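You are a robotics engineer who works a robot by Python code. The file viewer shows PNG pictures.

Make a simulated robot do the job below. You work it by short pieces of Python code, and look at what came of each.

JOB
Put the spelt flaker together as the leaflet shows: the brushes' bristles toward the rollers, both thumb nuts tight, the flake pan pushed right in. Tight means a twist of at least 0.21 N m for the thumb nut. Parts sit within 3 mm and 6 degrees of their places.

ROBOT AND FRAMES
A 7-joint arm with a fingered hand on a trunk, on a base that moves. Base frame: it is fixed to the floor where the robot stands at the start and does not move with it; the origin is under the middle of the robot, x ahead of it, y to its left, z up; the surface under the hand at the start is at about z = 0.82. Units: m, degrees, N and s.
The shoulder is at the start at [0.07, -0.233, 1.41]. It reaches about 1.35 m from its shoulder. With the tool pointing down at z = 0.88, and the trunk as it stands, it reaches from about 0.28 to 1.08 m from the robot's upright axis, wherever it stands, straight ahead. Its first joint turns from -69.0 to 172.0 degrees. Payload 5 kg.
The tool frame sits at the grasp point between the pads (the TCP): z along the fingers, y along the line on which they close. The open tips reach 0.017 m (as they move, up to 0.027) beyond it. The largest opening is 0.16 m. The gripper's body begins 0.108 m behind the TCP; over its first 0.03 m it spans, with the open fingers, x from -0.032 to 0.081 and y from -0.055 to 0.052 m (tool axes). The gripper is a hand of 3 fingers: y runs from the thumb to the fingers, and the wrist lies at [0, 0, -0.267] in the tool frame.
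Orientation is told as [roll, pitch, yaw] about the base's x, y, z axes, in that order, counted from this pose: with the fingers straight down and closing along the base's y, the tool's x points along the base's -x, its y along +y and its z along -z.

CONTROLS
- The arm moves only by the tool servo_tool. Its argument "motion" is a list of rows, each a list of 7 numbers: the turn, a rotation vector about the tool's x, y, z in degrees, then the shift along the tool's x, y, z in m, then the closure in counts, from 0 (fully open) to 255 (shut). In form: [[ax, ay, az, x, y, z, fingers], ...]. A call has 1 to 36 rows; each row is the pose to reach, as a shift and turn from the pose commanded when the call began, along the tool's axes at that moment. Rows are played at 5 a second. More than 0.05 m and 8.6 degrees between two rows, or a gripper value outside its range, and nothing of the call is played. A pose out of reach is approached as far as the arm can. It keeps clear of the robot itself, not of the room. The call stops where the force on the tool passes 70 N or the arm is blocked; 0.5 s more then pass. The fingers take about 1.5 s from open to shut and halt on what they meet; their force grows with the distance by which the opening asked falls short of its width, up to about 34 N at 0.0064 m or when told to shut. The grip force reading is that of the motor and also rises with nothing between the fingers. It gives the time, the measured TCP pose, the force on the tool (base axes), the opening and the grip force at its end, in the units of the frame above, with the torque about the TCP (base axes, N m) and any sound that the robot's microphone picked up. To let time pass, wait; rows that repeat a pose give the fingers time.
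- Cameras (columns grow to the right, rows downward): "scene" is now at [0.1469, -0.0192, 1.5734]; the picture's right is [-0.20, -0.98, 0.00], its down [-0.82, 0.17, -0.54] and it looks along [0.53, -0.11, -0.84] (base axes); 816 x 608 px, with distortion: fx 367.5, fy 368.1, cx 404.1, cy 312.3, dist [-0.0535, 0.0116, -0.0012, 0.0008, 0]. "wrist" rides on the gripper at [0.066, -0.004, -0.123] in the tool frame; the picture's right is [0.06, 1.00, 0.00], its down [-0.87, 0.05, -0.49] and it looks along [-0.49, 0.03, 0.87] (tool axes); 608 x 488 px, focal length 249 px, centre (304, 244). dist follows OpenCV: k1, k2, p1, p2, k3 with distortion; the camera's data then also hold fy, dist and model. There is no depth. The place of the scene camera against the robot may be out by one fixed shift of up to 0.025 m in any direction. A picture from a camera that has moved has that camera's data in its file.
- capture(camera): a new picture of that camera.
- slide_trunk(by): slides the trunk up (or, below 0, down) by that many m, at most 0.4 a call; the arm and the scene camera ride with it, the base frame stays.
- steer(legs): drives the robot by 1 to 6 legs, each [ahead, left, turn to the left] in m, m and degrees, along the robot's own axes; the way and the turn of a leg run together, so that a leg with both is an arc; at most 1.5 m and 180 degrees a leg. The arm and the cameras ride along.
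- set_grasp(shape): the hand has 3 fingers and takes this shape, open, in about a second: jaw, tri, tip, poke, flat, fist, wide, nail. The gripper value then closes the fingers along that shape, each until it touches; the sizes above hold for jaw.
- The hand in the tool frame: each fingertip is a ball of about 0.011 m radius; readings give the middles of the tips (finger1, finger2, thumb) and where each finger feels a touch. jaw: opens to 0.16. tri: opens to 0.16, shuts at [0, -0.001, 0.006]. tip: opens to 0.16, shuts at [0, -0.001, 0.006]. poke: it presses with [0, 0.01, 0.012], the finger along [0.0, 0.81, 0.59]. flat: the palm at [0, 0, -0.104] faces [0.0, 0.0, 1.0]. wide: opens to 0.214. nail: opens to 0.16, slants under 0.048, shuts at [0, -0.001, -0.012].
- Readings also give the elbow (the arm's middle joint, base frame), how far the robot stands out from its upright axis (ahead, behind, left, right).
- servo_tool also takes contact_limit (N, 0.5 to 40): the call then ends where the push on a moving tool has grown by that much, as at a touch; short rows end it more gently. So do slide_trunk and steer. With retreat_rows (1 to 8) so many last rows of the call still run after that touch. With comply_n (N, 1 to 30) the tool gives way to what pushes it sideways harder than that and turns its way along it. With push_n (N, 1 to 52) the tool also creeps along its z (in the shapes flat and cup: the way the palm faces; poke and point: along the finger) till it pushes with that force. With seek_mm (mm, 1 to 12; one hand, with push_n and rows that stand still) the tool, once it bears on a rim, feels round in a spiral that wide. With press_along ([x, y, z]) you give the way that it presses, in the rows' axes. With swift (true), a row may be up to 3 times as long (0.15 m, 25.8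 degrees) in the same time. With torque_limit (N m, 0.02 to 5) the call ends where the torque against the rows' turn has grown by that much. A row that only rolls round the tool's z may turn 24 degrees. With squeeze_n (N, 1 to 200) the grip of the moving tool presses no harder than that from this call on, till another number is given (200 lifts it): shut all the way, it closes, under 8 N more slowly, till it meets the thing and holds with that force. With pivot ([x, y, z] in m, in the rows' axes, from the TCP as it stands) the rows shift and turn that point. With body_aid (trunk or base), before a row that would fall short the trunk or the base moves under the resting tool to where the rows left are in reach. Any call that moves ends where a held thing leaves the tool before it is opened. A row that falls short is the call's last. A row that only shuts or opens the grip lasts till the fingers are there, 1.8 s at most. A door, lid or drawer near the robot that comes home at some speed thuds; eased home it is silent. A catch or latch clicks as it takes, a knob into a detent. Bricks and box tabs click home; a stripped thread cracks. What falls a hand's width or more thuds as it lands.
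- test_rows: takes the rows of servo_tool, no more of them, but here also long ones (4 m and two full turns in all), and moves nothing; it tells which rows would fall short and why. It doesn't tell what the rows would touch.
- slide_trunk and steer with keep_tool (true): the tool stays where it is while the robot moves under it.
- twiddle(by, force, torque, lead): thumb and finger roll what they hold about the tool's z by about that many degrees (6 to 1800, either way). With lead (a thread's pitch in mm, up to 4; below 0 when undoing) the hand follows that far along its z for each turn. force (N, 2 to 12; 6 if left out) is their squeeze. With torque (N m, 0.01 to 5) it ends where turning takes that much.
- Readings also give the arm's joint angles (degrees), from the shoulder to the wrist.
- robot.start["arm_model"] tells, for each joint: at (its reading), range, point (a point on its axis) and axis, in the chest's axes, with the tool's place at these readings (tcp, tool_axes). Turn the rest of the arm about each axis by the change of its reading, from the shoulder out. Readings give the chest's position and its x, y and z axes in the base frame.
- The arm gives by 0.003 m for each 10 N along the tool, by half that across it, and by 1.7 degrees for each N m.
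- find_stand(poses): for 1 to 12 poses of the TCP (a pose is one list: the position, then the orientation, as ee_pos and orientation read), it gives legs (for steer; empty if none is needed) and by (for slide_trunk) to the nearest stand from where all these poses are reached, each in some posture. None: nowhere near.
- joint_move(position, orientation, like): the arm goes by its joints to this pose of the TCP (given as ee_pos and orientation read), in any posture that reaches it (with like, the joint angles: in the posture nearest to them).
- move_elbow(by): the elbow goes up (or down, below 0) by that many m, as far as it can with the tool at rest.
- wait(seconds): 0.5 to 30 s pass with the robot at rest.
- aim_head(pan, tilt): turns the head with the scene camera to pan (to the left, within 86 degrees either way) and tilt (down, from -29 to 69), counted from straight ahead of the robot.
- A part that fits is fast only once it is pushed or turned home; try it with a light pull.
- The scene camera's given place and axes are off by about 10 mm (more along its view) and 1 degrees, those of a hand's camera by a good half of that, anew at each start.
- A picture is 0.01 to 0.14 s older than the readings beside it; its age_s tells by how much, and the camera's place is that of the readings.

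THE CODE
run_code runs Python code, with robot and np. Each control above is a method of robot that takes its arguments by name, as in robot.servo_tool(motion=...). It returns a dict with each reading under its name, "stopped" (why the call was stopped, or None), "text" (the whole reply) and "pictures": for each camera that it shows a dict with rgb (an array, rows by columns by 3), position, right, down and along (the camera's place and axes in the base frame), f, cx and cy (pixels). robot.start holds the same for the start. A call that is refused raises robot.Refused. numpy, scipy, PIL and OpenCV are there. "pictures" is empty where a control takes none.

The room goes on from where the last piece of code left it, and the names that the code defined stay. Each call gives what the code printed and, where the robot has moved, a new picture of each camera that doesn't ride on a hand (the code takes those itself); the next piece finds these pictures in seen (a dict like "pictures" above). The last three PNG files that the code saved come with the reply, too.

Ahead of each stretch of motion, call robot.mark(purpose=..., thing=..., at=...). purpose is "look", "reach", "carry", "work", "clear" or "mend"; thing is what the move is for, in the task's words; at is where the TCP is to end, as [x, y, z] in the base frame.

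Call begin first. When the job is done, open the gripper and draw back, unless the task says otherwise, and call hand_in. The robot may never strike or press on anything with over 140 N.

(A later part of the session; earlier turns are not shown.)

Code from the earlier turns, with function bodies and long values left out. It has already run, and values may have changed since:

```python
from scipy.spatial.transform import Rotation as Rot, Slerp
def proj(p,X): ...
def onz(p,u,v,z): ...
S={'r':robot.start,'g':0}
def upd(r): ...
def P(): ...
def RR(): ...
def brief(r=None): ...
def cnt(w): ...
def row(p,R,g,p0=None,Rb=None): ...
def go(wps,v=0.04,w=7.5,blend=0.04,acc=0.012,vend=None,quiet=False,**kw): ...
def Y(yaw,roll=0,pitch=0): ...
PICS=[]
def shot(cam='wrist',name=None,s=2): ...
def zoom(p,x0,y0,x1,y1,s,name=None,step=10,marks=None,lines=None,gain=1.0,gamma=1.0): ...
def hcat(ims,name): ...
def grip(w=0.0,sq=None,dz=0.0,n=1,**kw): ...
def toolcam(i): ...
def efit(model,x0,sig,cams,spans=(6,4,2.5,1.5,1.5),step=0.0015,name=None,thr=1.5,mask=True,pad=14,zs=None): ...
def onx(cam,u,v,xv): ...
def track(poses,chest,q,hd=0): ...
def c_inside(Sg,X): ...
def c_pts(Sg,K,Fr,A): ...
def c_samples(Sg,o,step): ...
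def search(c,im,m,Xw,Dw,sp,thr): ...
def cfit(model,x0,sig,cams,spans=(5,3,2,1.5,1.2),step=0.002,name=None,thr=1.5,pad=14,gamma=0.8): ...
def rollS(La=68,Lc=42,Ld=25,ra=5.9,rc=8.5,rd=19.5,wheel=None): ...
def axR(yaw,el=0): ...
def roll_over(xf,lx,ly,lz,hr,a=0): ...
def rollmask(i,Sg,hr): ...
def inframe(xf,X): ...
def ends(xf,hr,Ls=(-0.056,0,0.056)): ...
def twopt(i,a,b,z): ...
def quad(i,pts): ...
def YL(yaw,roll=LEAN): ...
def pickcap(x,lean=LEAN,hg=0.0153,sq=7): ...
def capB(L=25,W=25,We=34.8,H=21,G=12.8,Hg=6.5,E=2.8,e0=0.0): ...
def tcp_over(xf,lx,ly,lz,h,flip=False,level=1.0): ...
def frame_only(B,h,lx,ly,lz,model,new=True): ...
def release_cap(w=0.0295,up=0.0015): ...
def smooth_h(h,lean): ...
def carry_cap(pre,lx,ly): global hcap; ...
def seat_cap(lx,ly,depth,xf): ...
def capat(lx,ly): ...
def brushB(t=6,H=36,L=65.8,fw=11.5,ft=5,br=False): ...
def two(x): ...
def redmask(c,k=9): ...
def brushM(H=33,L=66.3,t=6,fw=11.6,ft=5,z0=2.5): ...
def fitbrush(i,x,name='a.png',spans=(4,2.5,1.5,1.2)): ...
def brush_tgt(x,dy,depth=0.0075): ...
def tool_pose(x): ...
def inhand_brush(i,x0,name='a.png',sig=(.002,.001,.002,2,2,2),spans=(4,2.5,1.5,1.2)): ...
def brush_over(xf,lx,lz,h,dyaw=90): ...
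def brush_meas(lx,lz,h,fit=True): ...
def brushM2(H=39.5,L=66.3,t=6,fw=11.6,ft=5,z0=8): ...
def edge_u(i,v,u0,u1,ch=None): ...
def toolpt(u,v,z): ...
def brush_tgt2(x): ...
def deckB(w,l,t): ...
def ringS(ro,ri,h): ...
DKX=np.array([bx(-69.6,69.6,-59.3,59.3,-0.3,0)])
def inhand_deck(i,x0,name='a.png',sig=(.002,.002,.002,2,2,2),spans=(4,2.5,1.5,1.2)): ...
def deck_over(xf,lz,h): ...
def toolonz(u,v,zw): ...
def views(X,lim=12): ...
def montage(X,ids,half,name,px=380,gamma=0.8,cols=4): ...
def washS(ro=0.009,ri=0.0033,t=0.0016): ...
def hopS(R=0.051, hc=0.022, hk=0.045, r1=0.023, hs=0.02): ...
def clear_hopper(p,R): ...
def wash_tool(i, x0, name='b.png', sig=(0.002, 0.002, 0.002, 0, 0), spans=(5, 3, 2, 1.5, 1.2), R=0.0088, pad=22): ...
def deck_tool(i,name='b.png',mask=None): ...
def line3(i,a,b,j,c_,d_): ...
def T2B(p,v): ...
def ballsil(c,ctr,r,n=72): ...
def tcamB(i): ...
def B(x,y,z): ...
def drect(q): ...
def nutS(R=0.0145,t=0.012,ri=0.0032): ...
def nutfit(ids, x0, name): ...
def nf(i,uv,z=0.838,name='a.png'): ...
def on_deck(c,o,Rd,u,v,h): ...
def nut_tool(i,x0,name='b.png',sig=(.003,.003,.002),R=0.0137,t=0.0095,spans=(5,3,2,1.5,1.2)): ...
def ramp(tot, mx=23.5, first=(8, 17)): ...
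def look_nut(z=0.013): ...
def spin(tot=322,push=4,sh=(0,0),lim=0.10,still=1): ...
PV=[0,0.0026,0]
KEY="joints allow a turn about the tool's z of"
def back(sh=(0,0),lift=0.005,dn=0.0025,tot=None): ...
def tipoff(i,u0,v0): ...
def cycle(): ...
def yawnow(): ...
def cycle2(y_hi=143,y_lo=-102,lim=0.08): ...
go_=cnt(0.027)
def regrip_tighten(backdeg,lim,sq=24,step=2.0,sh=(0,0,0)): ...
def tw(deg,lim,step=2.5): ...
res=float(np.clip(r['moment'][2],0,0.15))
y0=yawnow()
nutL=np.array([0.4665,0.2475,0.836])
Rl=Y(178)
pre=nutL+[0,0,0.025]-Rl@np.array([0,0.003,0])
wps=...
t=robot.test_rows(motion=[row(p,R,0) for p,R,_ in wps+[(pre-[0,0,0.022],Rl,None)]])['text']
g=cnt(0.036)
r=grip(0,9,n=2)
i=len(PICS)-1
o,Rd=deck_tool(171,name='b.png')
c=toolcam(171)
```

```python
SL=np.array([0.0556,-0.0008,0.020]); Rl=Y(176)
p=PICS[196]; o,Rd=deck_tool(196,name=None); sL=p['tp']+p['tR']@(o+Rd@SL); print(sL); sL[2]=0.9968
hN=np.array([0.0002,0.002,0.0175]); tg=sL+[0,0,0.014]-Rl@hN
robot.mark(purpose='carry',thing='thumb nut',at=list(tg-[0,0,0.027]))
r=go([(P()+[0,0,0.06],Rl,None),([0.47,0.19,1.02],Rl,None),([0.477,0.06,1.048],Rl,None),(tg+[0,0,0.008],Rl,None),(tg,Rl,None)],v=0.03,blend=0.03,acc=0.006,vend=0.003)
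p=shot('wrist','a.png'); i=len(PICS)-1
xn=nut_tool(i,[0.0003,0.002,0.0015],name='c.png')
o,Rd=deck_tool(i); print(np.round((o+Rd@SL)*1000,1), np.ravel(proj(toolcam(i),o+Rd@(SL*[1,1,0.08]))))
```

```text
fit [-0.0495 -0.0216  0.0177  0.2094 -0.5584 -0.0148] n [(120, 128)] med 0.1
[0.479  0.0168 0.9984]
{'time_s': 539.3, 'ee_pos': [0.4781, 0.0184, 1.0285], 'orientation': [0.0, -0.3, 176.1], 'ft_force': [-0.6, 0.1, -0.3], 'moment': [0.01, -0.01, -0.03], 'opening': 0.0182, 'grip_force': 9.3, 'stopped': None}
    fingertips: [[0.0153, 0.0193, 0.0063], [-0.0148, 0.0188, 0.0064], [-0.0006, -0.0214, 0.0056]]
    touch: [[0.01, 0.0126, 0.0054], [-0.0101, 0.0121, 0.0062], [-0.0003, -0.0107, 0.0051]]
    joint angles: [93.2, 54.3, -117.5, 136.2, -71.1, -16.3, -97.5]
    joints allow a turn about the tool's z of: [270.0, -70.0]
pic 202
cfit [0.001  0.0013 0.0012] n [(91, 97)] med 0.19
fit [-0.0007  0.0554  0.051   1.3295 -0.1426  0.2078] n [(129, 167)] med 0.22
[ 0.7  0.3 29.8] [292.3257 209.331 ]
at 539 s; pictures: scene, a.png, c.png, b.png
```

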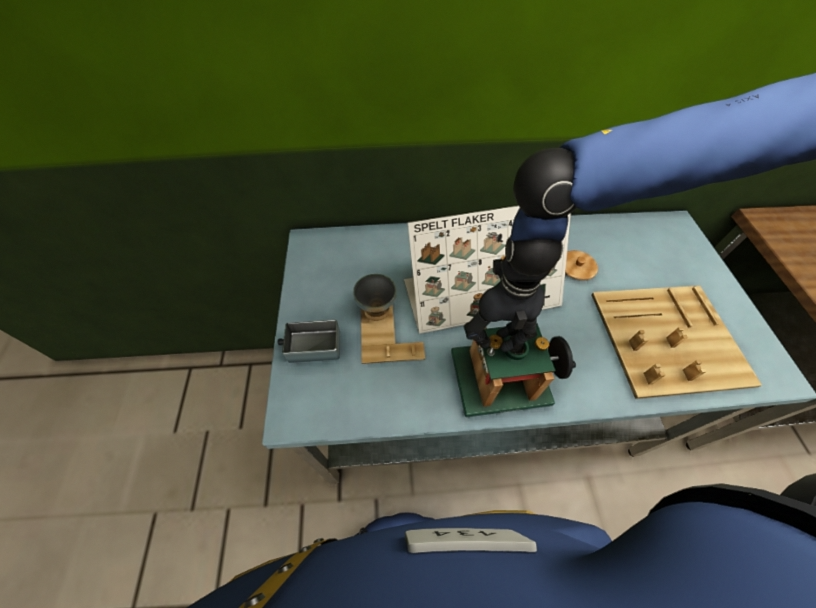

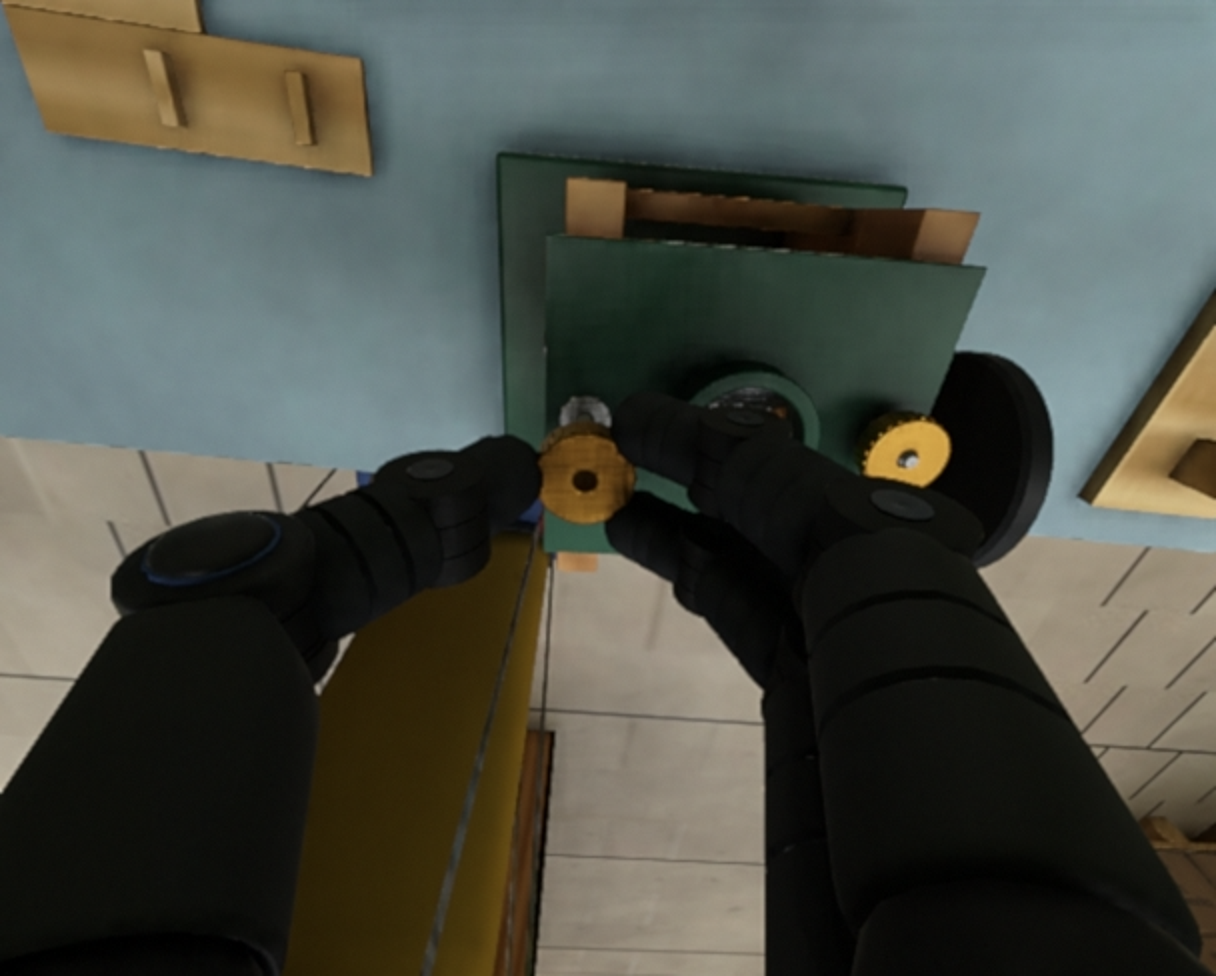

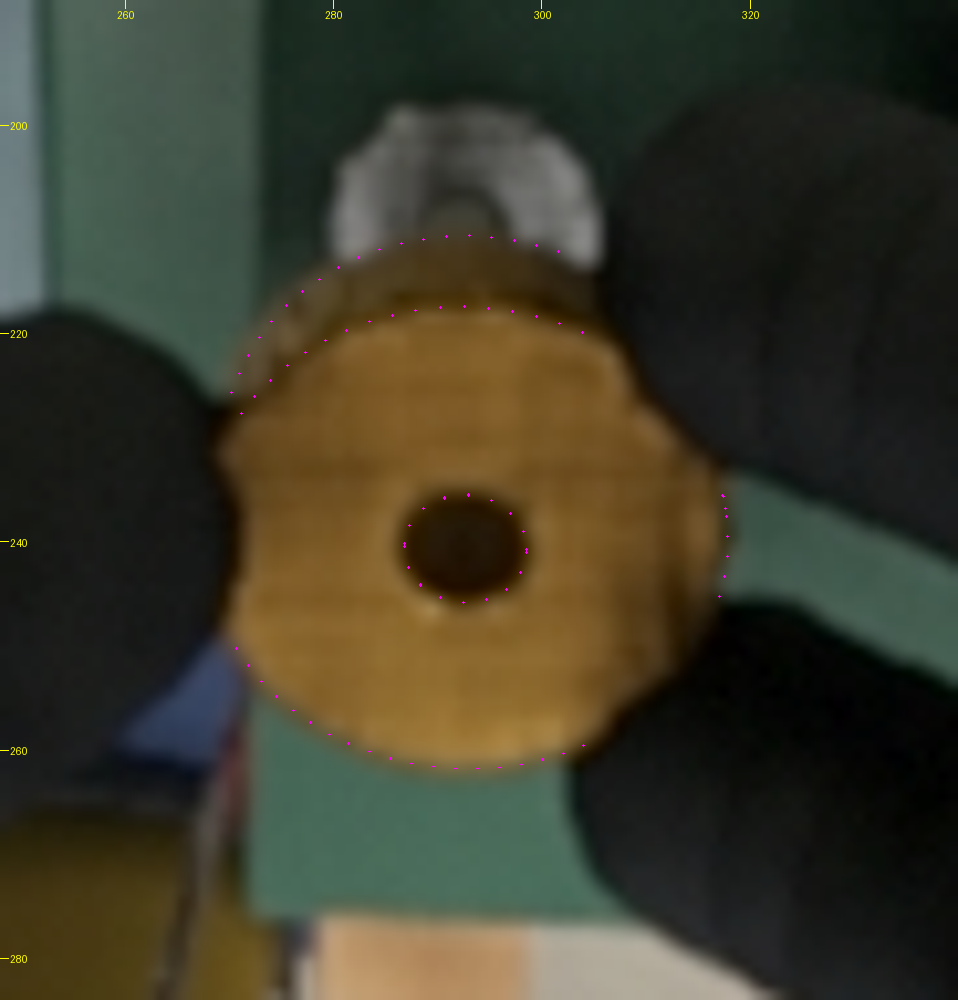

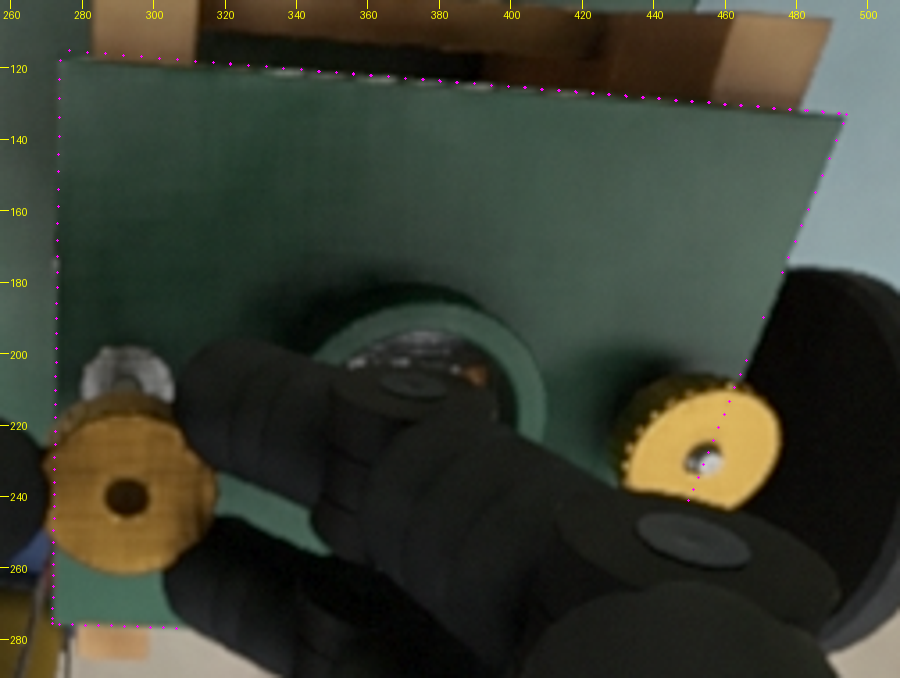

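```python
print(np.round(onz(toolcam(202),292.3,209.0,0.049)*1000,1))
dn=RR().T@np.array([0,0,-1.]); sh=np.array([0.0003,-0.0013,0])
r=upd(robot.servo_tool(motion=[[0,0,0,*(sh*min(1,d/0.006)+dn*d),255] for d in (0.003,0.007,0.010,0.012,0.0135,0.015,0.017,0.020,0.023,0.026,0.028,0.030)],contact_limit=2.5)); brief(r)
p=shot('wrist'); i=len(PICS)-1
xn=nut_tool(i,[0.0003,0.002,0.0015],name='c.png')
o,Rd=deck_tool(i,name=None); print(np.round((o+Rd@SL)*1000,1))
```

```text
[ 0.7 -0.2 49. ]
{'time_s': 541.3, 'ee_pos': [0.4813, 0.0209, 1.0147], 'orientation': [0.0, -0.3, 176.1], 'ft_force': [0.4, -0.2, -0.7], 'moment': [0.0, 0.01, -0.01], 'opening': 0.0183, 'grip_force': 9.0, 'stopped': "stopped in row 8: the force on the tool changed by as much as was asked; the commanded pose now lies on the row's line, as far along as the tool got"}
    fingertips: [[0.0153, 0.0193, 0.0063], [-0.0153, 0.0175, 0.0058], [0.0002, -0.0207, 0.0041]]
    touch: [[0.0094, 0.0123, 0.0064], [-0.0097, 0.0115, 0.0053], [0.0003, -0.0123, 0.0052]]
    joint angles: [91.7, 53.9, -117.6, 135.1, -70.4, -17.5, -98.4]
    joints allow a turn about the tool's z of: [270.0, -70.0]
    stopped in row 8: the force on the tool changed by as much as was asked; the commanded pose now lies on the row's line, as far along as the tool got
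pic 203
cfit [0.0012 0.0012 0.0006] n [(93, 98)] med 0.21
fit [-0.0032  0.0591  0.0379  0.019  -0.0073 -0.1974] n [(84, 162)] med 0.18
[-2.3  3.5 17.9]
at 541 s; pictures: scene, c.png
```

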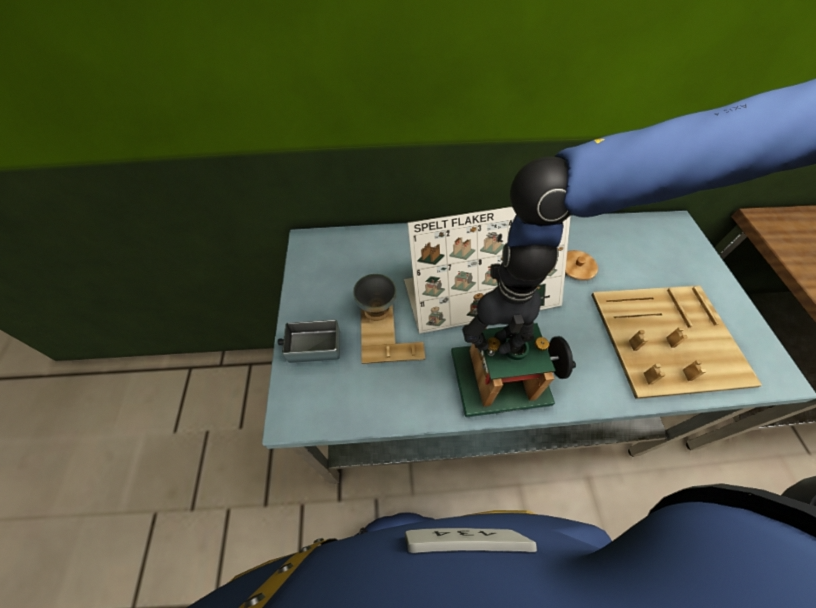

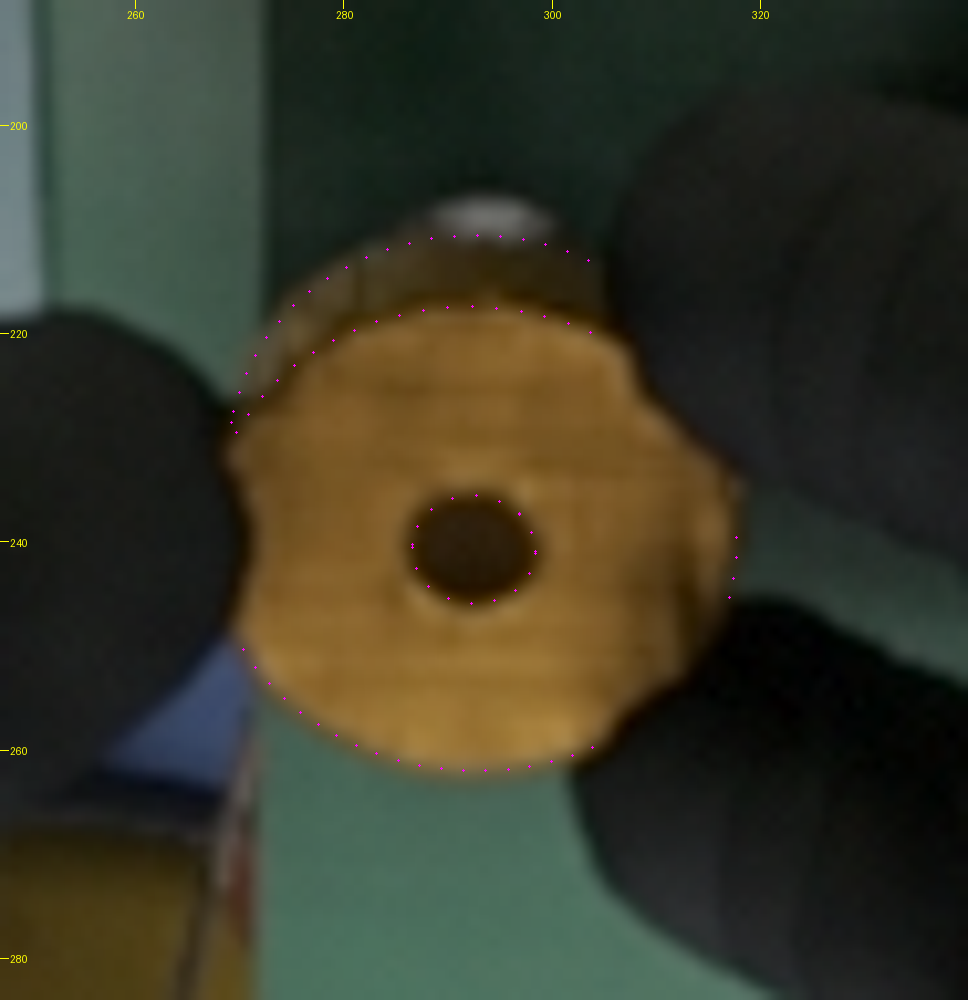

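```python
def deck_tool2(i,o0,Rd0,name='b.png'):
    c=toolcam(i)
    x=efit(lambda x:(DKX,x[:3],Rot.from_rotvec(x[3:],degrees=True).as_matrix()@Rd0),np.r_[o0,0,0,0],(.002,.002,.0015,.2,.2,.3),[c],name=name,spans=(4,2.5,1.5,1.2),step=0.003)
    return x[:3],Rot.from_rotvec(x[3:],degrees=True).as_matrix()@Rd0
o2,Rd2=deck_tool(202,name=None)
o3,Rd3=deck_tool2(203,o2+[-0.001,0.0013,-0.013],Rd2); print(np.round((o3+Rd3@SL)*1000,1),np.round((o3+Rd3@(SL*[1,1,.08]))*1000,1))
zw=(o3+Rd3@(SL*[1,1,.08]))[2]
print('edge 203',np.round(onz(toolcam(203),293.2,206.0,zw+0.0008)*1000,1)); print('edge 202',np.round(onz(toolcam(202),292.5,197.3,(o2+Rd2@(SL*[1,1,.08]))[2]+0.0008)*1000,1))
print('edge 168',np.round(onz(toolcam(168),297.5,204.2,0.0367)*1000,1))
```

```text
fit [-0.0007  0.0554  0.051   1.3295 -0.1426  0.2078] n [(129, 167)] med 0.22
fit [-0.0018  0.0562  0.0371 -0.0526  0.0046 -0.0981] n [(141, 166)] med 0.24
[-0.5  1.1 15.8] [-0.5  0.7 34.2]
edge 203 [ 8.2  0.5 35. ]
edge 202 [ 9.4 -0.4 48.9]
edge 168 [ 9.   3.2 36.7]
at 541 s; pictures: b.png
```

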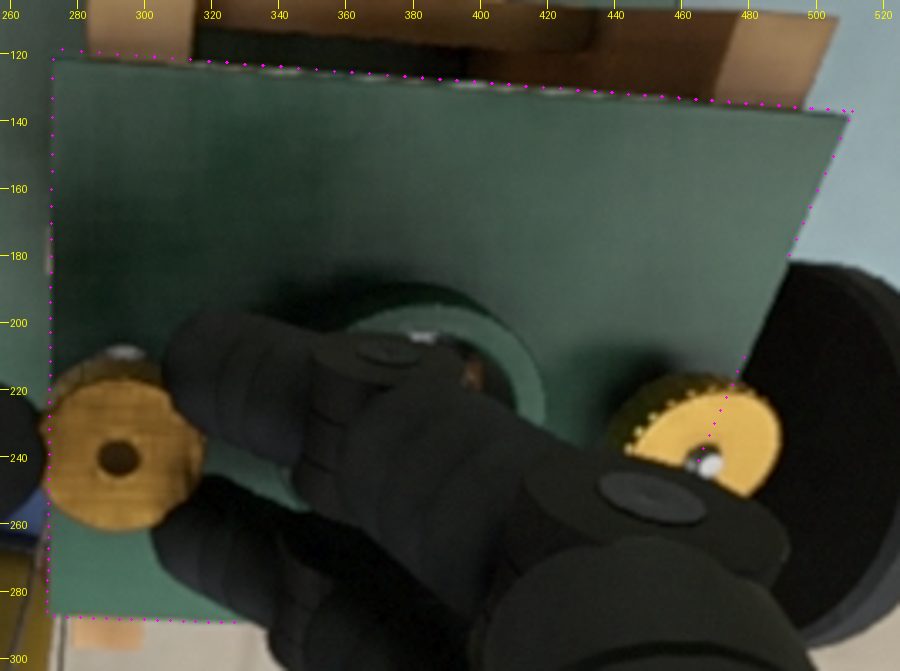

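```python
robot.mark(purpose='work',thing='thumb nut',at=list(P()-[0,0,0.013]))
r=upd(robot.servo_tool(motion=[[0,0,0,-0.0005,-0.0002,0,255]]+[[0,0,0,-0.0009,-0.0003,0,255]]*7,push_n=4)); brief(r)
xn=look_nut(0.002)
```

```text
{'time_s': 543.0, 'ee_pos': [0.4791, 0.0213, 1.0143], 'orientation': [0.1, -0.2, 176.1], 'ft_force': [0.1, -0.9, 2.9], 'moment': [-0.04, 0.0, -0.01], 'opening': 0.0185, 'grip_force': 9.5, 'stopped': None}
    mean force: [0.79, -0.52, 3.96]
    fingertips: [[0.0153, 0.0193, 0.0063], [-0.0153, 0.0175, 0.0058], [0.0002, -0.0207, 0.0041]]
    touch: [[0.0101, 0.0117, 0.0061], [-0.0091, 0.0121, 0.0058], [0.0005, -0.0115, 0.0055]]
    joint angles: [91.6, 53.8, -117.6, 135.1, -70.4, -17.7, -98.2]
    joints allow a turn about the tool's z of: [270.0, -70.0]
pic 204
cfit [0.001  0.0012 0.0006] n [(93, 98)] med 0.23
at 543 s; pictures: scene, c.png
```

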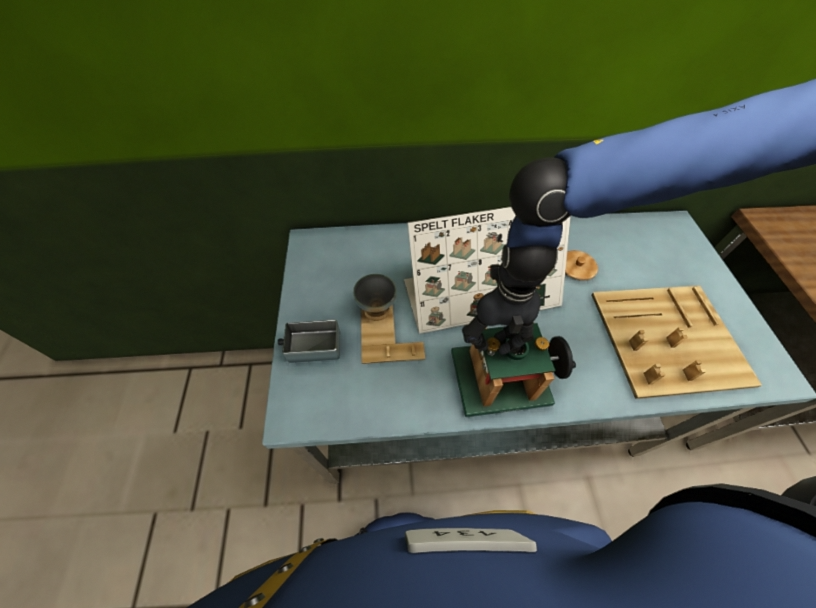

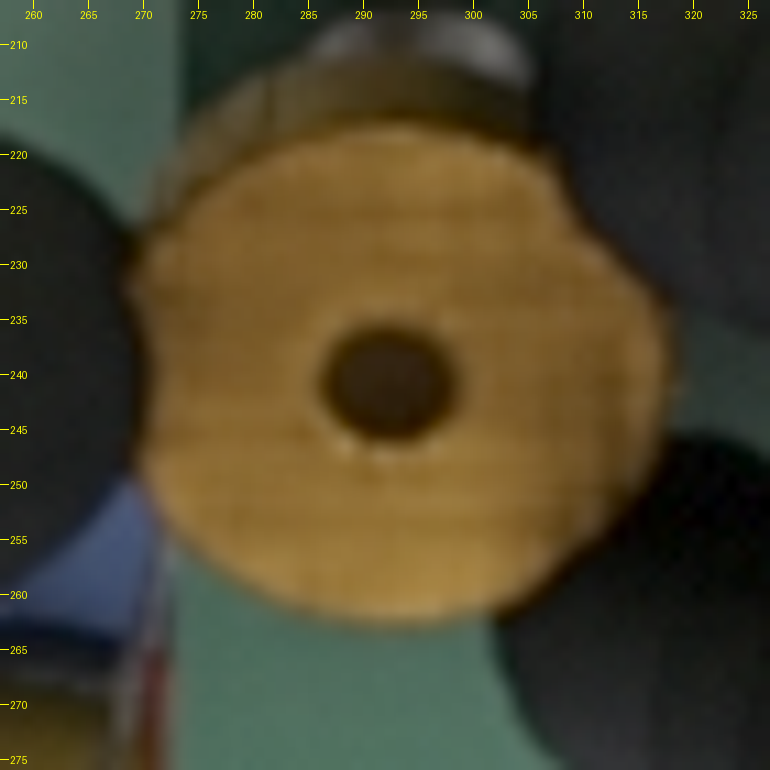

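```python
r=upd(robot.servo_tool(motion=[[0,0,0,0,0,0,255]]*3,push_n=4,seek_mm=2)); brief(r); print(r['text'][-600:])
xn=look_nut(0.002)
```

```text
{'time_s': 550.4, 'ee_pos': [0.4772, 0.0205, 1.0002], 'orientation': [0.0, -0.5, 176.1], 'ft_force': [-2.3, 0.1, 0.8], 'moment': [0.0, -0.01, 0.01], 'opening': 0.0188, 'grip_force': 9.1, 'stopped': 'stopped in row 3: it sank and bears again, or is held from two sides; the commanded pose is now the measured one'}
    mean force: [-0.03, -0.16, 0.74]
    fingertips: [[0.0153, 0.0193, 0.0063], [-0.0153, 0.0175, 0.0058], [0.0002, -0.0207, 0.0041]]
    touch: [[0.0095, 0.012, 0.0065], [-0.0099, 0.0116, 0.006], [-0.0005, -0.0123, 0.004]]
    joint angles: [89.9, 53.8, -117.5, 134.4, -69.9, -18.8, -99.1]
    joints allow a turn about the tool's z of: [270.0, -70.0]
    the tool went since the first touch: [-0.0021, -0.0001, -0.0132]
    stopped in row 3: it sank and bears again, or is held from two sides; the commanded pose is now the measured one
[89.9, 53.8, -117.5, 134.4, -69.9, -18.8, -99.1]
elbow: [0.4248, -0.371, 1.5144]
joints allow a turn about the tool's z of: [270.0, -70.0]
the tool went since the first touch: [-0.0021, -0.0001, -0.0132]
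trunk travel left (down, up): [-0.921, 0.019]
robot x, y, heading: [0.0016, 0.2973, -0.2]
stands out: [0.58, 0.28, 0.28, 0.766]
chest position: [0.0056, 0.2907, 1.5302]
chest axes: [[1.0, -0.0033, -0.0034], [0.0033, 1.0, 0.0046], [0.0034, -0.0046, 1.0]]
head pan, tilt: [-11.6, 56.9]
stopped in row 3: it sank and bears again, or is held from two sides; the commanded pose is now the measured one
pic 205
cfit [0.0007 0.0012 0.0008] n [(77, 81)] med 0.14
at 550 s; pictures: scene, c.png
```

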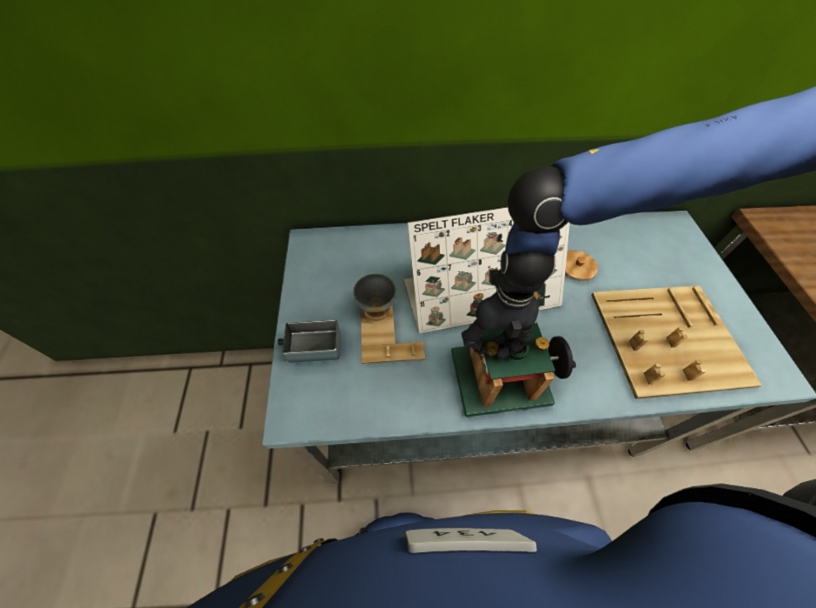

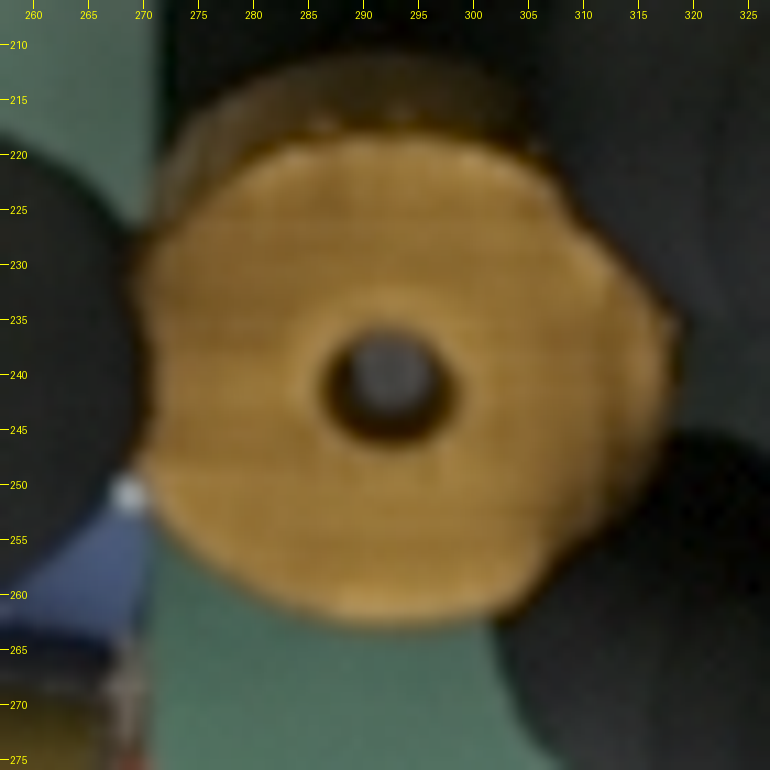

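```python
gc=cnt(0.0142); gw=cnt(0.0185); g1=cnt(0.025)
rows=[[0,0,0,0,0,0,g1],[0,0,0,0.0002,-0.0008,-0.008,g1],[0,0,-8,0.0002,-0.0012,-0.0175,g1],[0,0,-25,0.0002,-0.0012,-0.0175,gc],[0,0,-44,0.0002,-0.0012,-0.0175,gc],[0,0,-54,0.0002,-0.0012,-0.0175,gc],[0,0,-58,0.0002,-0.0012,-0.0135,gc]]
r=upd(robot.servo_tool(motion=rows,pivot=PV)); S['g']=gc; brief(r)
xn=look_nut(0.015)
def corr(xn): return (float(np.clip(xn[0]-0.0008,-.0015,.0015)),float(np.clip(xn[1]-0.0026,-.0015,.0015)))
def after():
    xn=look_nut(0.009); i=len(PICS)-1; u,v=np.ravel(proj(toolcam(i),xn)); t=tipoff(i,u+.5,v+1.0); print('tip',t); return t[-1]
if not r['stopped']:
    r=spin(tot=r[KEY][0]-10,sh=corr(xn),push=5,still=2,lim=0.10); after()
```

```text
{'time_s': 552.7, 'ee_pos': [0.4757, 0.0199, 1.0147], 'orientation': [-0.4, -0.3, -125.8], 'ft_force': [-0.1, 0.4, 0.2], 'moment': [0.0, 0.01, 0.03], 'opening': 0.0136, 'grip_force': 0.1, 'stopped': None}
    fingertips: [[0.0147, 0.0175, 0.0066], [-0.0149, 0.0163, 0.0065], [0.0012, -0.0191, 0.0053]]
    joint angles: [91.3, 54.0, -117.5, 135.4, -70.5, -17.7, -156.3]
    joints allow a turn about the tool's z of: [330.0, -10.0]
pic 206
cfit [-0.0005  0.0017  0.0159] n [(77, 101)] med 0.21
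{'time_s': 558.3, 'ee_pos': [0.4741, 0.018, 1.0088], 'orientation': [0.0, 0.2, -86.2], 'ft_force': [2.1, 2.9, 6.0], 'moment': [0.02, -0.04, 0.01], 'opening': 0.0136, 'grip_force': 0.1, 'stopped': None}
    fingertips: [[0.0149, 0.017, 0.0071], [-0.0145, 0.0173, 0.007], [-0.0002, -0.0192, 0.0049]]
    touch: [[0.0087, 0.0117, 0.0112], [-0.0097, 0.0125, 0.0112], [-0.0011, -0.011, 0.0108]]
    joint angles: [76.9, 57.1, -99.9, 135.1, -80.0, -19.9, 162.7]
    joints allow a turn about the tool's z of: [10.0, -330.0]
pic 207
cfit [0.     0.0021 0.0088] n [(68, 82)] med 0.33
tip (np.float64(294.4), np.float64(234.51), np.float64(213.44), np.float64(256.56), np.float64(-0.49))
at 558 s; pictures: scene, c.png
```

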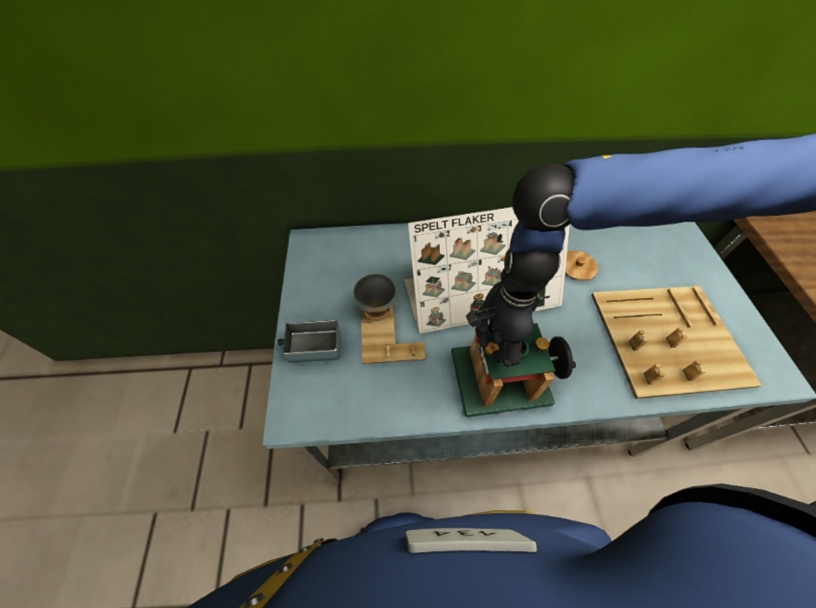

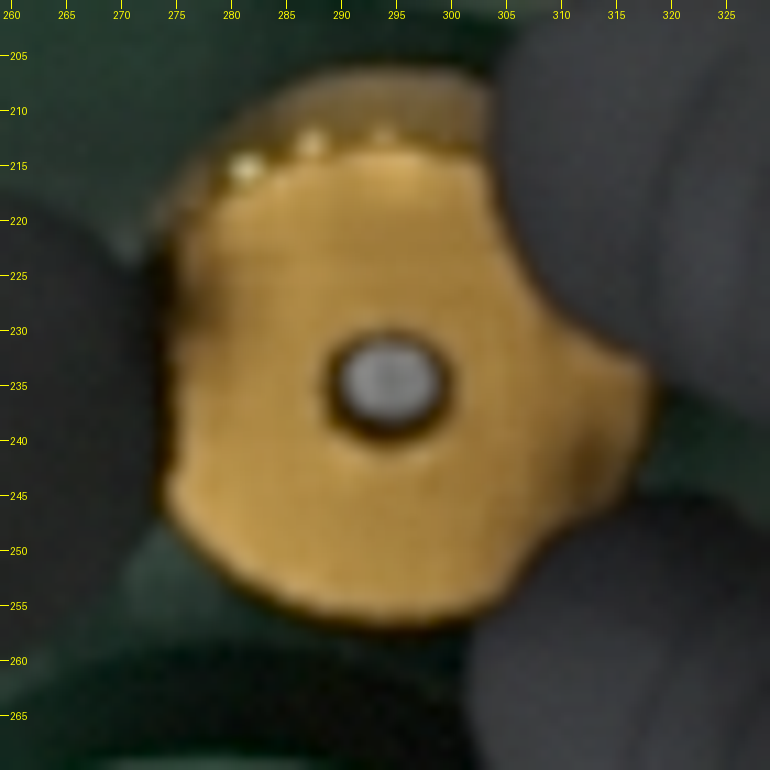

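```python
last_t=-0.49
for k in range(4):
    r=back(dn=0.001,lift=0.0055)
    if r['stopped']: break
    xn=look_nut(0.013)
    r=spin(tot=r[KEY][0]-8,sh=corr(xn),push=4.5,lim=0.09); t=after()
    if r['stopped'] or abs(r['ft_force'][0])>8 or abs(r['ft_force'][1])>8: break
```

```text
{'time_s': 562.5, 'ee_pos': [0.4722, 0.0196, 1.0124], 'orientation': [-0.3, -0.3, -125.7], 'ft_force': [0.7, -0.5, 2.7], 'moment': [-0.01, -0.04, -0.02], 'opening': 0.0137, 'grip_force': 0.1, 'stopped': None}
    fingertips: [[0.0146, 0.0183, 0.0053], [-0.0142, 0.0172, 0.0073], [-0.0002, -0.0192, 0.0049]]
    touch: [[0.0111, 0.0127, 0.0139], -, -]
    joint angles: [89.1, 54.7, -114.7, 135.7, -72.4, -18.2, -156.1]
    joints allow a turn about the tool's z of: [330.0, -10.0]
pic 208
cfit [0.0009 0.0029 0.0136] n [(77, 103)] med 0.18
{'time_s': 567.8, 'ee_pos': [0.4737, 0.0191, 1.0075], 'orientation': [-0.3, 0.0, -88.0], 'ft_force': [1.9, 0.8, 4.3], 'moment': [-0.01, -0.03, 0.0], 'opening': 0.0156, 'grip_force': 5.2, 'stopped': None}
    fingertips: [[0.0154, 0.0171, 0.0065], [-0.0148, 0.018, 0.0057], [0.0007, -0.0182, 0.0046]]
    touch: [[0.01, 0.0129, 0.0106], [-0.0104, 0.0121, 0.011], [-0.0005, -0.0097, 0.0111]]
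    joint angles: [75.5, 57.0, -97.6, 135.1, -81.8, -19.4, 165.2]
    joints allow a turn about the tool's z of: [10.0, -330.0]
pic 209
cfit [-0.      0.0017  0.0089] n [(62, 76)] med 0.27
tip (np.float64(294.4), np.float64(235.12), np.float64(213.56), np.float64(256.56), np.float64(0.06))
{'time_s': 571.8, 'ee_pos': [0.4747, 0.0194, 1.0096], 'orientation': [-0.3, -0.3, -128.0], 'ft_force': [1.1, 0.4, 1.1], 'moment': [0.03, -0.03, 0.0], 'opening': 0.0133, 'grip_force': 0.1, 'stopped': None}
    fingertips: [[0.0153, 0.0175, 0.0074], [-0.0149, 0.0162, 0.0077], [0.0001, -0.0189, 0.0046]]
    touch: [[0.011, 0.0118, 0.0128], -, -]
    joint angles: [87.4, 55.1, -112.3, 135.5, -73.8, -18.2, -154.1]
    joints allow a turn about the tool's z of: [320.0, -10.0]
pic 210
cfit [0.0007 0.0027 0.0126] n [(71, 98)] med 0.28
{'time_s': 577.1, 'ee_pos': [0.4739, 0.0174, 1.0076], 'orientation': [-0.3, 0.3, -79.8], 'ft_force': [2.3, 0.4, 4.4], 'moment': [0.03, -0.01, 0.05], 'opening': 0.0134, 'grip_force': 0.1, 'stopped': None}
    fingertips: [[0.0153, 0.0175, 0.0074], [-0.0149, 0.0177, 0.0066], [0.0001, -0.0189, 0.0046]]
    touch: [[0.011, 0.0119, 0.0112], [-0.0095, 0.0138, 0.0107], [0.0011, -0.0111, 0.0112]]
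    joint angles: [74.5, 57.3, -96.2, 135.0, -82.2, -19.3, 156.3]
    joints allow a turn about the tool's z of: [10.0, -320.0]
pic 211
cfit [0.0006 0.0016 0.0092] n [(67, 82)] med 0.3
tip (np.float64(294.3), np.float64(234.65), np.float64(212.44), np.float64(255.31), np.float64(0.77))
{'time_s': 581.2, 'ee_pos': [0.4756, 0.0213, 1.0111], 'orientation': [-0.2, -0.4, -129.8], 'ft_force': [-0.7, -0.8, 0.3], 'moment': [-0.02, -0.02, -0.01], 'opening': 0.0137, 'grip_force': 0.0, 'stopped': None}
    fingertips: [[0.0152, 0.0186, 0.0069], [-0.0154, 0.0181, 0.0059], [0.0001, -0.0189, 0.0046]]
    joint angles: [88.4, 54.7, -114.1, 135.4, -72.6, -18.5, -152.3]
    joints allow a turn about the tool's z of: [320.0, -20.0]
pic 212
cfit [0.0018 0.0026 0.0122] n [(80, 97)] med 0.41
{'time_s': 586.5, 'ee_pos': [0.4746, 0.0189, 1.0071], 'orientation': [-0.4, 0.0, -82.2], 'ft_force': [-0.1, 0.8, 4.8], 'moment': [-0.02, -0.02, 0.05], 'opening': 0.0141, 'grip_force': 0.0, 'stopped': None}
    fingertips: [[0.0152, 0.0186, 0.0069], [-0.0152, 0.0177, 0.0064], [0.0001, -0.0189, 0.0046]]
    touch: [[0.0088, 0.0131, 0.0105], [-0.0115, 0.012, 0.012], [-0.0016, -0.0116, 0.0113]]
    joint angles: [74.8, 57.1, -97.4, 134.7, -81.4, -19.9, 158.6]
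    joints allow a turn about the tool's z of: [10.0, -330.0]
pic 213
cfit [0.0019 0.0024 0.0061] n [(70, 81)] med 0.23
tip (np.float64(294.2), np.float64(236.33), np.float64(213.44), np.float64(255.81), np.float64(1.7))
{'time_s': 590.9, 'ee_pos': [0.4741, 0.0204, 1.0083], 'orientation': [-0.3, -0.3, -121.9], 'ft_force': [0.6, 0.5, 1.6], 'moment': [-0.02, 0.01, 0.04], 'opening': 0.0143, 'grip_force': 0.0, 'stopped': None}
    fingertips: [[0.0152, 0.0186, 0.0069], [-0.0152, 0.0177, 0.007], [0.0001, -0.0189, 0.0046]]
    touch: [[0.0102, 0.0126, 0.0141], [-0.0102, 0.0136, 0.014], -]
    joint angles: [86.4, 55.1, -111.8, 135.2, -73.8, -18.7, -160.5]
    joints allow a turn about the tool's z of: [330.0, -10.0]
pic 214
cfit [0.0005 0.0031 0.0117] n [(72, 97)] med 0.31
{'time_s': 596.2, 'ee_pos': [0.4741, 0.018, 1.0064], 'orientation': [-0.2, 0.1, -84.1], 'ft_force': [0.4, 0.3, 4.6], 'moment': [0.04, 0.01, 0.0], 'opening': 0.015, 'grip_force': 0.1, 'stopped': None}
    fingertips: [[0.0152, 0.0186, 0.0069], [-0.0152, 0.0177, 0.007], [0.0001, -0.0189, 0.0046]]
    touch: [[0.01, 0.0124, 0.0113], [-0.0093, 0.0131, 0.011], [0.0003, -0.011, 0.0105]]
    joint angles: [73.0, 57.3, -95.2, 134.6, -82.5, -20.2, 160.3]
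    joints allow a turn about the tool's z of: [10.0, -330.0]
pic 215
cfit [0.0024 0.002  0.0063] n [(61, 81)] med 0.17
tip (np.float64(293.3), np.float64(235.56), np.float64(212.56), np.float64(254.69), np.float64(1.94))
at 596 s; pictures: scene, c.png
```

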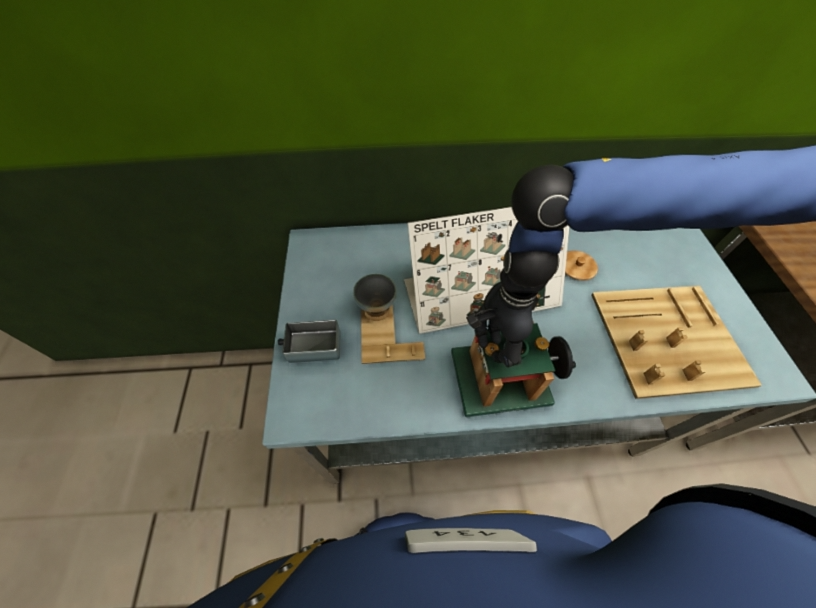

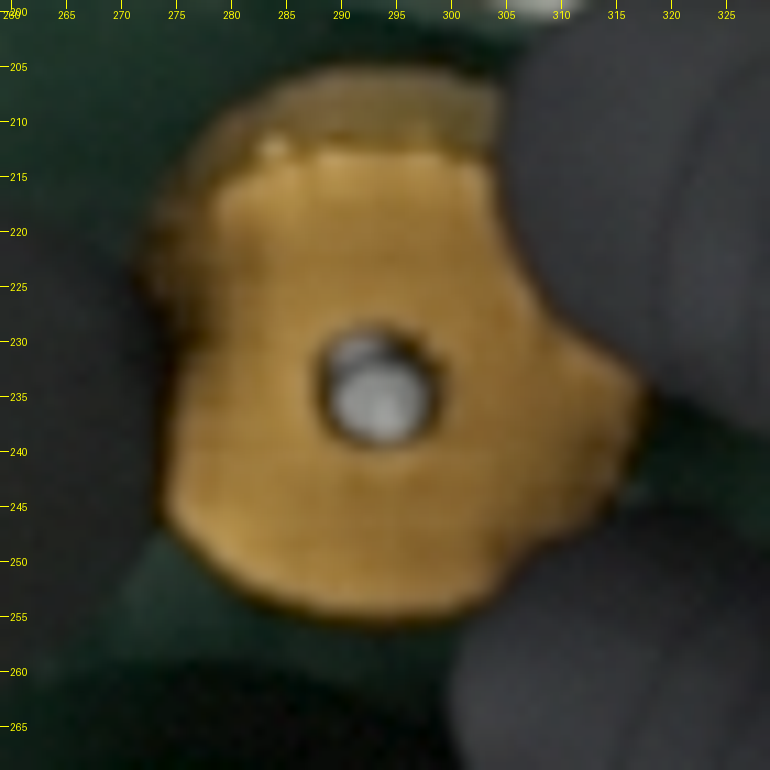

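```python
gc=cnt(0.0128); gw=cnt(0.0178)
r=back(dn=0.002,lift=0.008)
if not r['stopped']:
    xn=look_nut(0.015)
    r=spin(tot=r[KEY][0]-8,sh=corr(xn),push=4.5,lim=0.08); t=after()
```

```text
{'time_s': 600.2, 'ee_pos': [0.4741, 0.0197, 1.0094], 'orientation': [-0.3, -0.3, -123.9], 'ft_force': [-0.9, 0.3, 0.8], 'moment': [-0.01, -0.02, 0.04], 'opening': 0.0129, 'grip_force': 0.0, 'stopped': None}
    fingertips: [[0.015, 0.0172, 0.0064], [-0.0157, 0.0171, 0.0077], [0.0004, -0.0181, 0.0043]]
    joint angles: [87.7, 54.9, -113.2, 135.2, -73.0, -18.4, -158.5]
    joints allow a turn about the tool's z of: [330.0, -10.0]
pic 216
cfit [0.0013 0.0021 0.0112] n [(73, 89)] med 0.28
{'time_s': 605.6, 'ee_pos': [0.4734, 0.0179, 1.0049], 'orientation': [-0.3, -0.1, -86.1], 'ft_force': [-0.4, -1.7, 4.6], 'moment': [0.02, 0.03, 0.01], 'opening': 0.0128, 'grip_force': 0.2, 'stopped': None}
    fingertips: [[0.0151, 0.0173, 0.0057], [-0.0151, 0.0176, 0.0072], [0.0002, -0.0178, 0.0048]]
    touch: [[0.0099, 0.0117, 0.0118], [-0.01, 0.0126, 0.0119], [0.0002, -0.0109, 0.0126]]
    joint angles: [74.0, 57.0, -96.3, 134.7, -82.2, -20.0, 162.7]
    joints allow a turn about the tool's z of: [10.0, -330.0]
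pic 217
cfit [0.0018 0.0019 0.0074] n [(69, 80)] med 0.23
tip (np.float64(293.5), np.float64(235.68), np.float64(212.56), np.float64(254.69), np.float64(2.06))
at 606 s; pictures: scene, c.png
```

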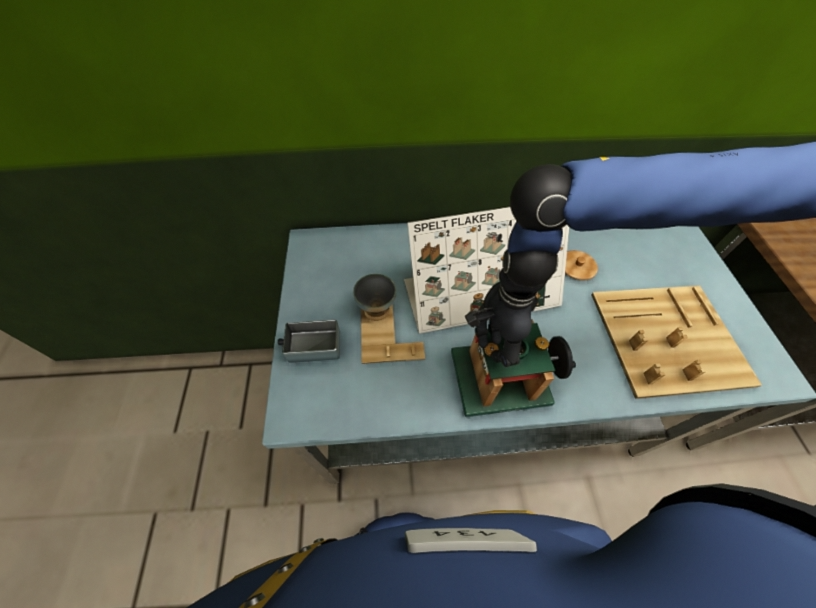

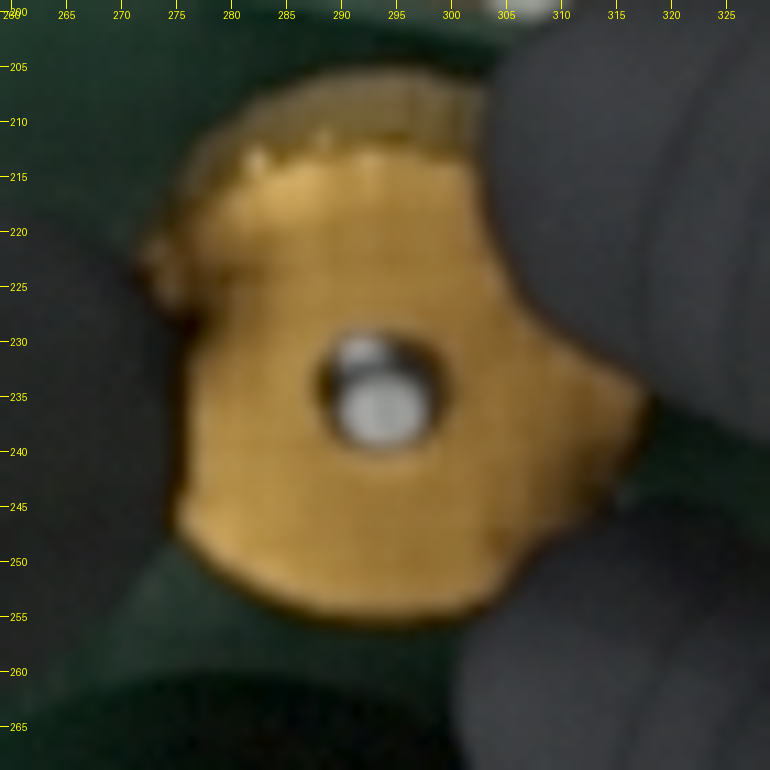

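```python
r=back(dn=0.002,lift=0.008)
if not r['stopped']:
    xn=look_nut(0.014)
    r=spin(tot=r[KEY][0]-8,sh=corr(xn),push=4.5,lim=0.08); t=after()
    y=yawnow(); y=y if y>-100 else y+360; print(y)
```

```text
{'time_s': 609.8, 'ee_pos': [0.4758, 0.0211, 1.0115], 'orientation': [0.0, -0.3, -125.8], 'ft_force': [1.0, -0.8, 6.5], 'moment': [-0.1, -0.03, -0.03], 'opening': 0.0143, 'grip_force': 0.0, 'stopped': None}
    fingertips: [[0.0151, 0.0173, 0.0057], [-0.0149, 0.016, 0.0054], [0.0001, -0.0184, 0.0033]]
    touch: [-, [-0.0099, 0.0131, 0.0184], -]
    joint angles: [88.2, 54.4, -114.3, 135.1, -72.4, -18.6, -156.3]
    joints allow a turn about the tool's z of: [330.0, -10.0]
pic 218
cfit [0.0007 0.0026 0.0145] n [(79, 98)] med 0.32
{'time_s': 615.2, 'ee_pos': [0.4749, 0.0196, 1.0052], 'orientation': [-0.5, 0.1, -88.1], 'ft_force': [1.5, -0.7, 4.0], 'moment': [-0.04, -0.07, 0.05], 'opening': 0.0129, 'grip_force': 0.1, 'stopped': None}
    fingertips: [[0.0151, 0.0173, 0.0057], [-0.0158, 0.0183, 0.0067], [0.0005, -0.018, 0.0057]]
    touch: [[0.0091, 0.0125, 0.0113], [-0.0111, 0.0123, 0.0121], [-0.0009, -0.011, 0.0113]]
    joint angles: [74.3, 56.9, -97.1, 134.4, -81.6, -20.0, 164.3]
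    joints allow a turn about the tool's z of: [10.0, -330.0]
pic 219
cfit [0.0015 0.0024 0.0068] n [(71, 77)] med 0.18
tip (np.float64(293.6), np.float64(236.67), np.float64(213.44), np.float64(255.69), np.float64(2.1))
-88.1
at 615 s; pictures: scene, c.png
```

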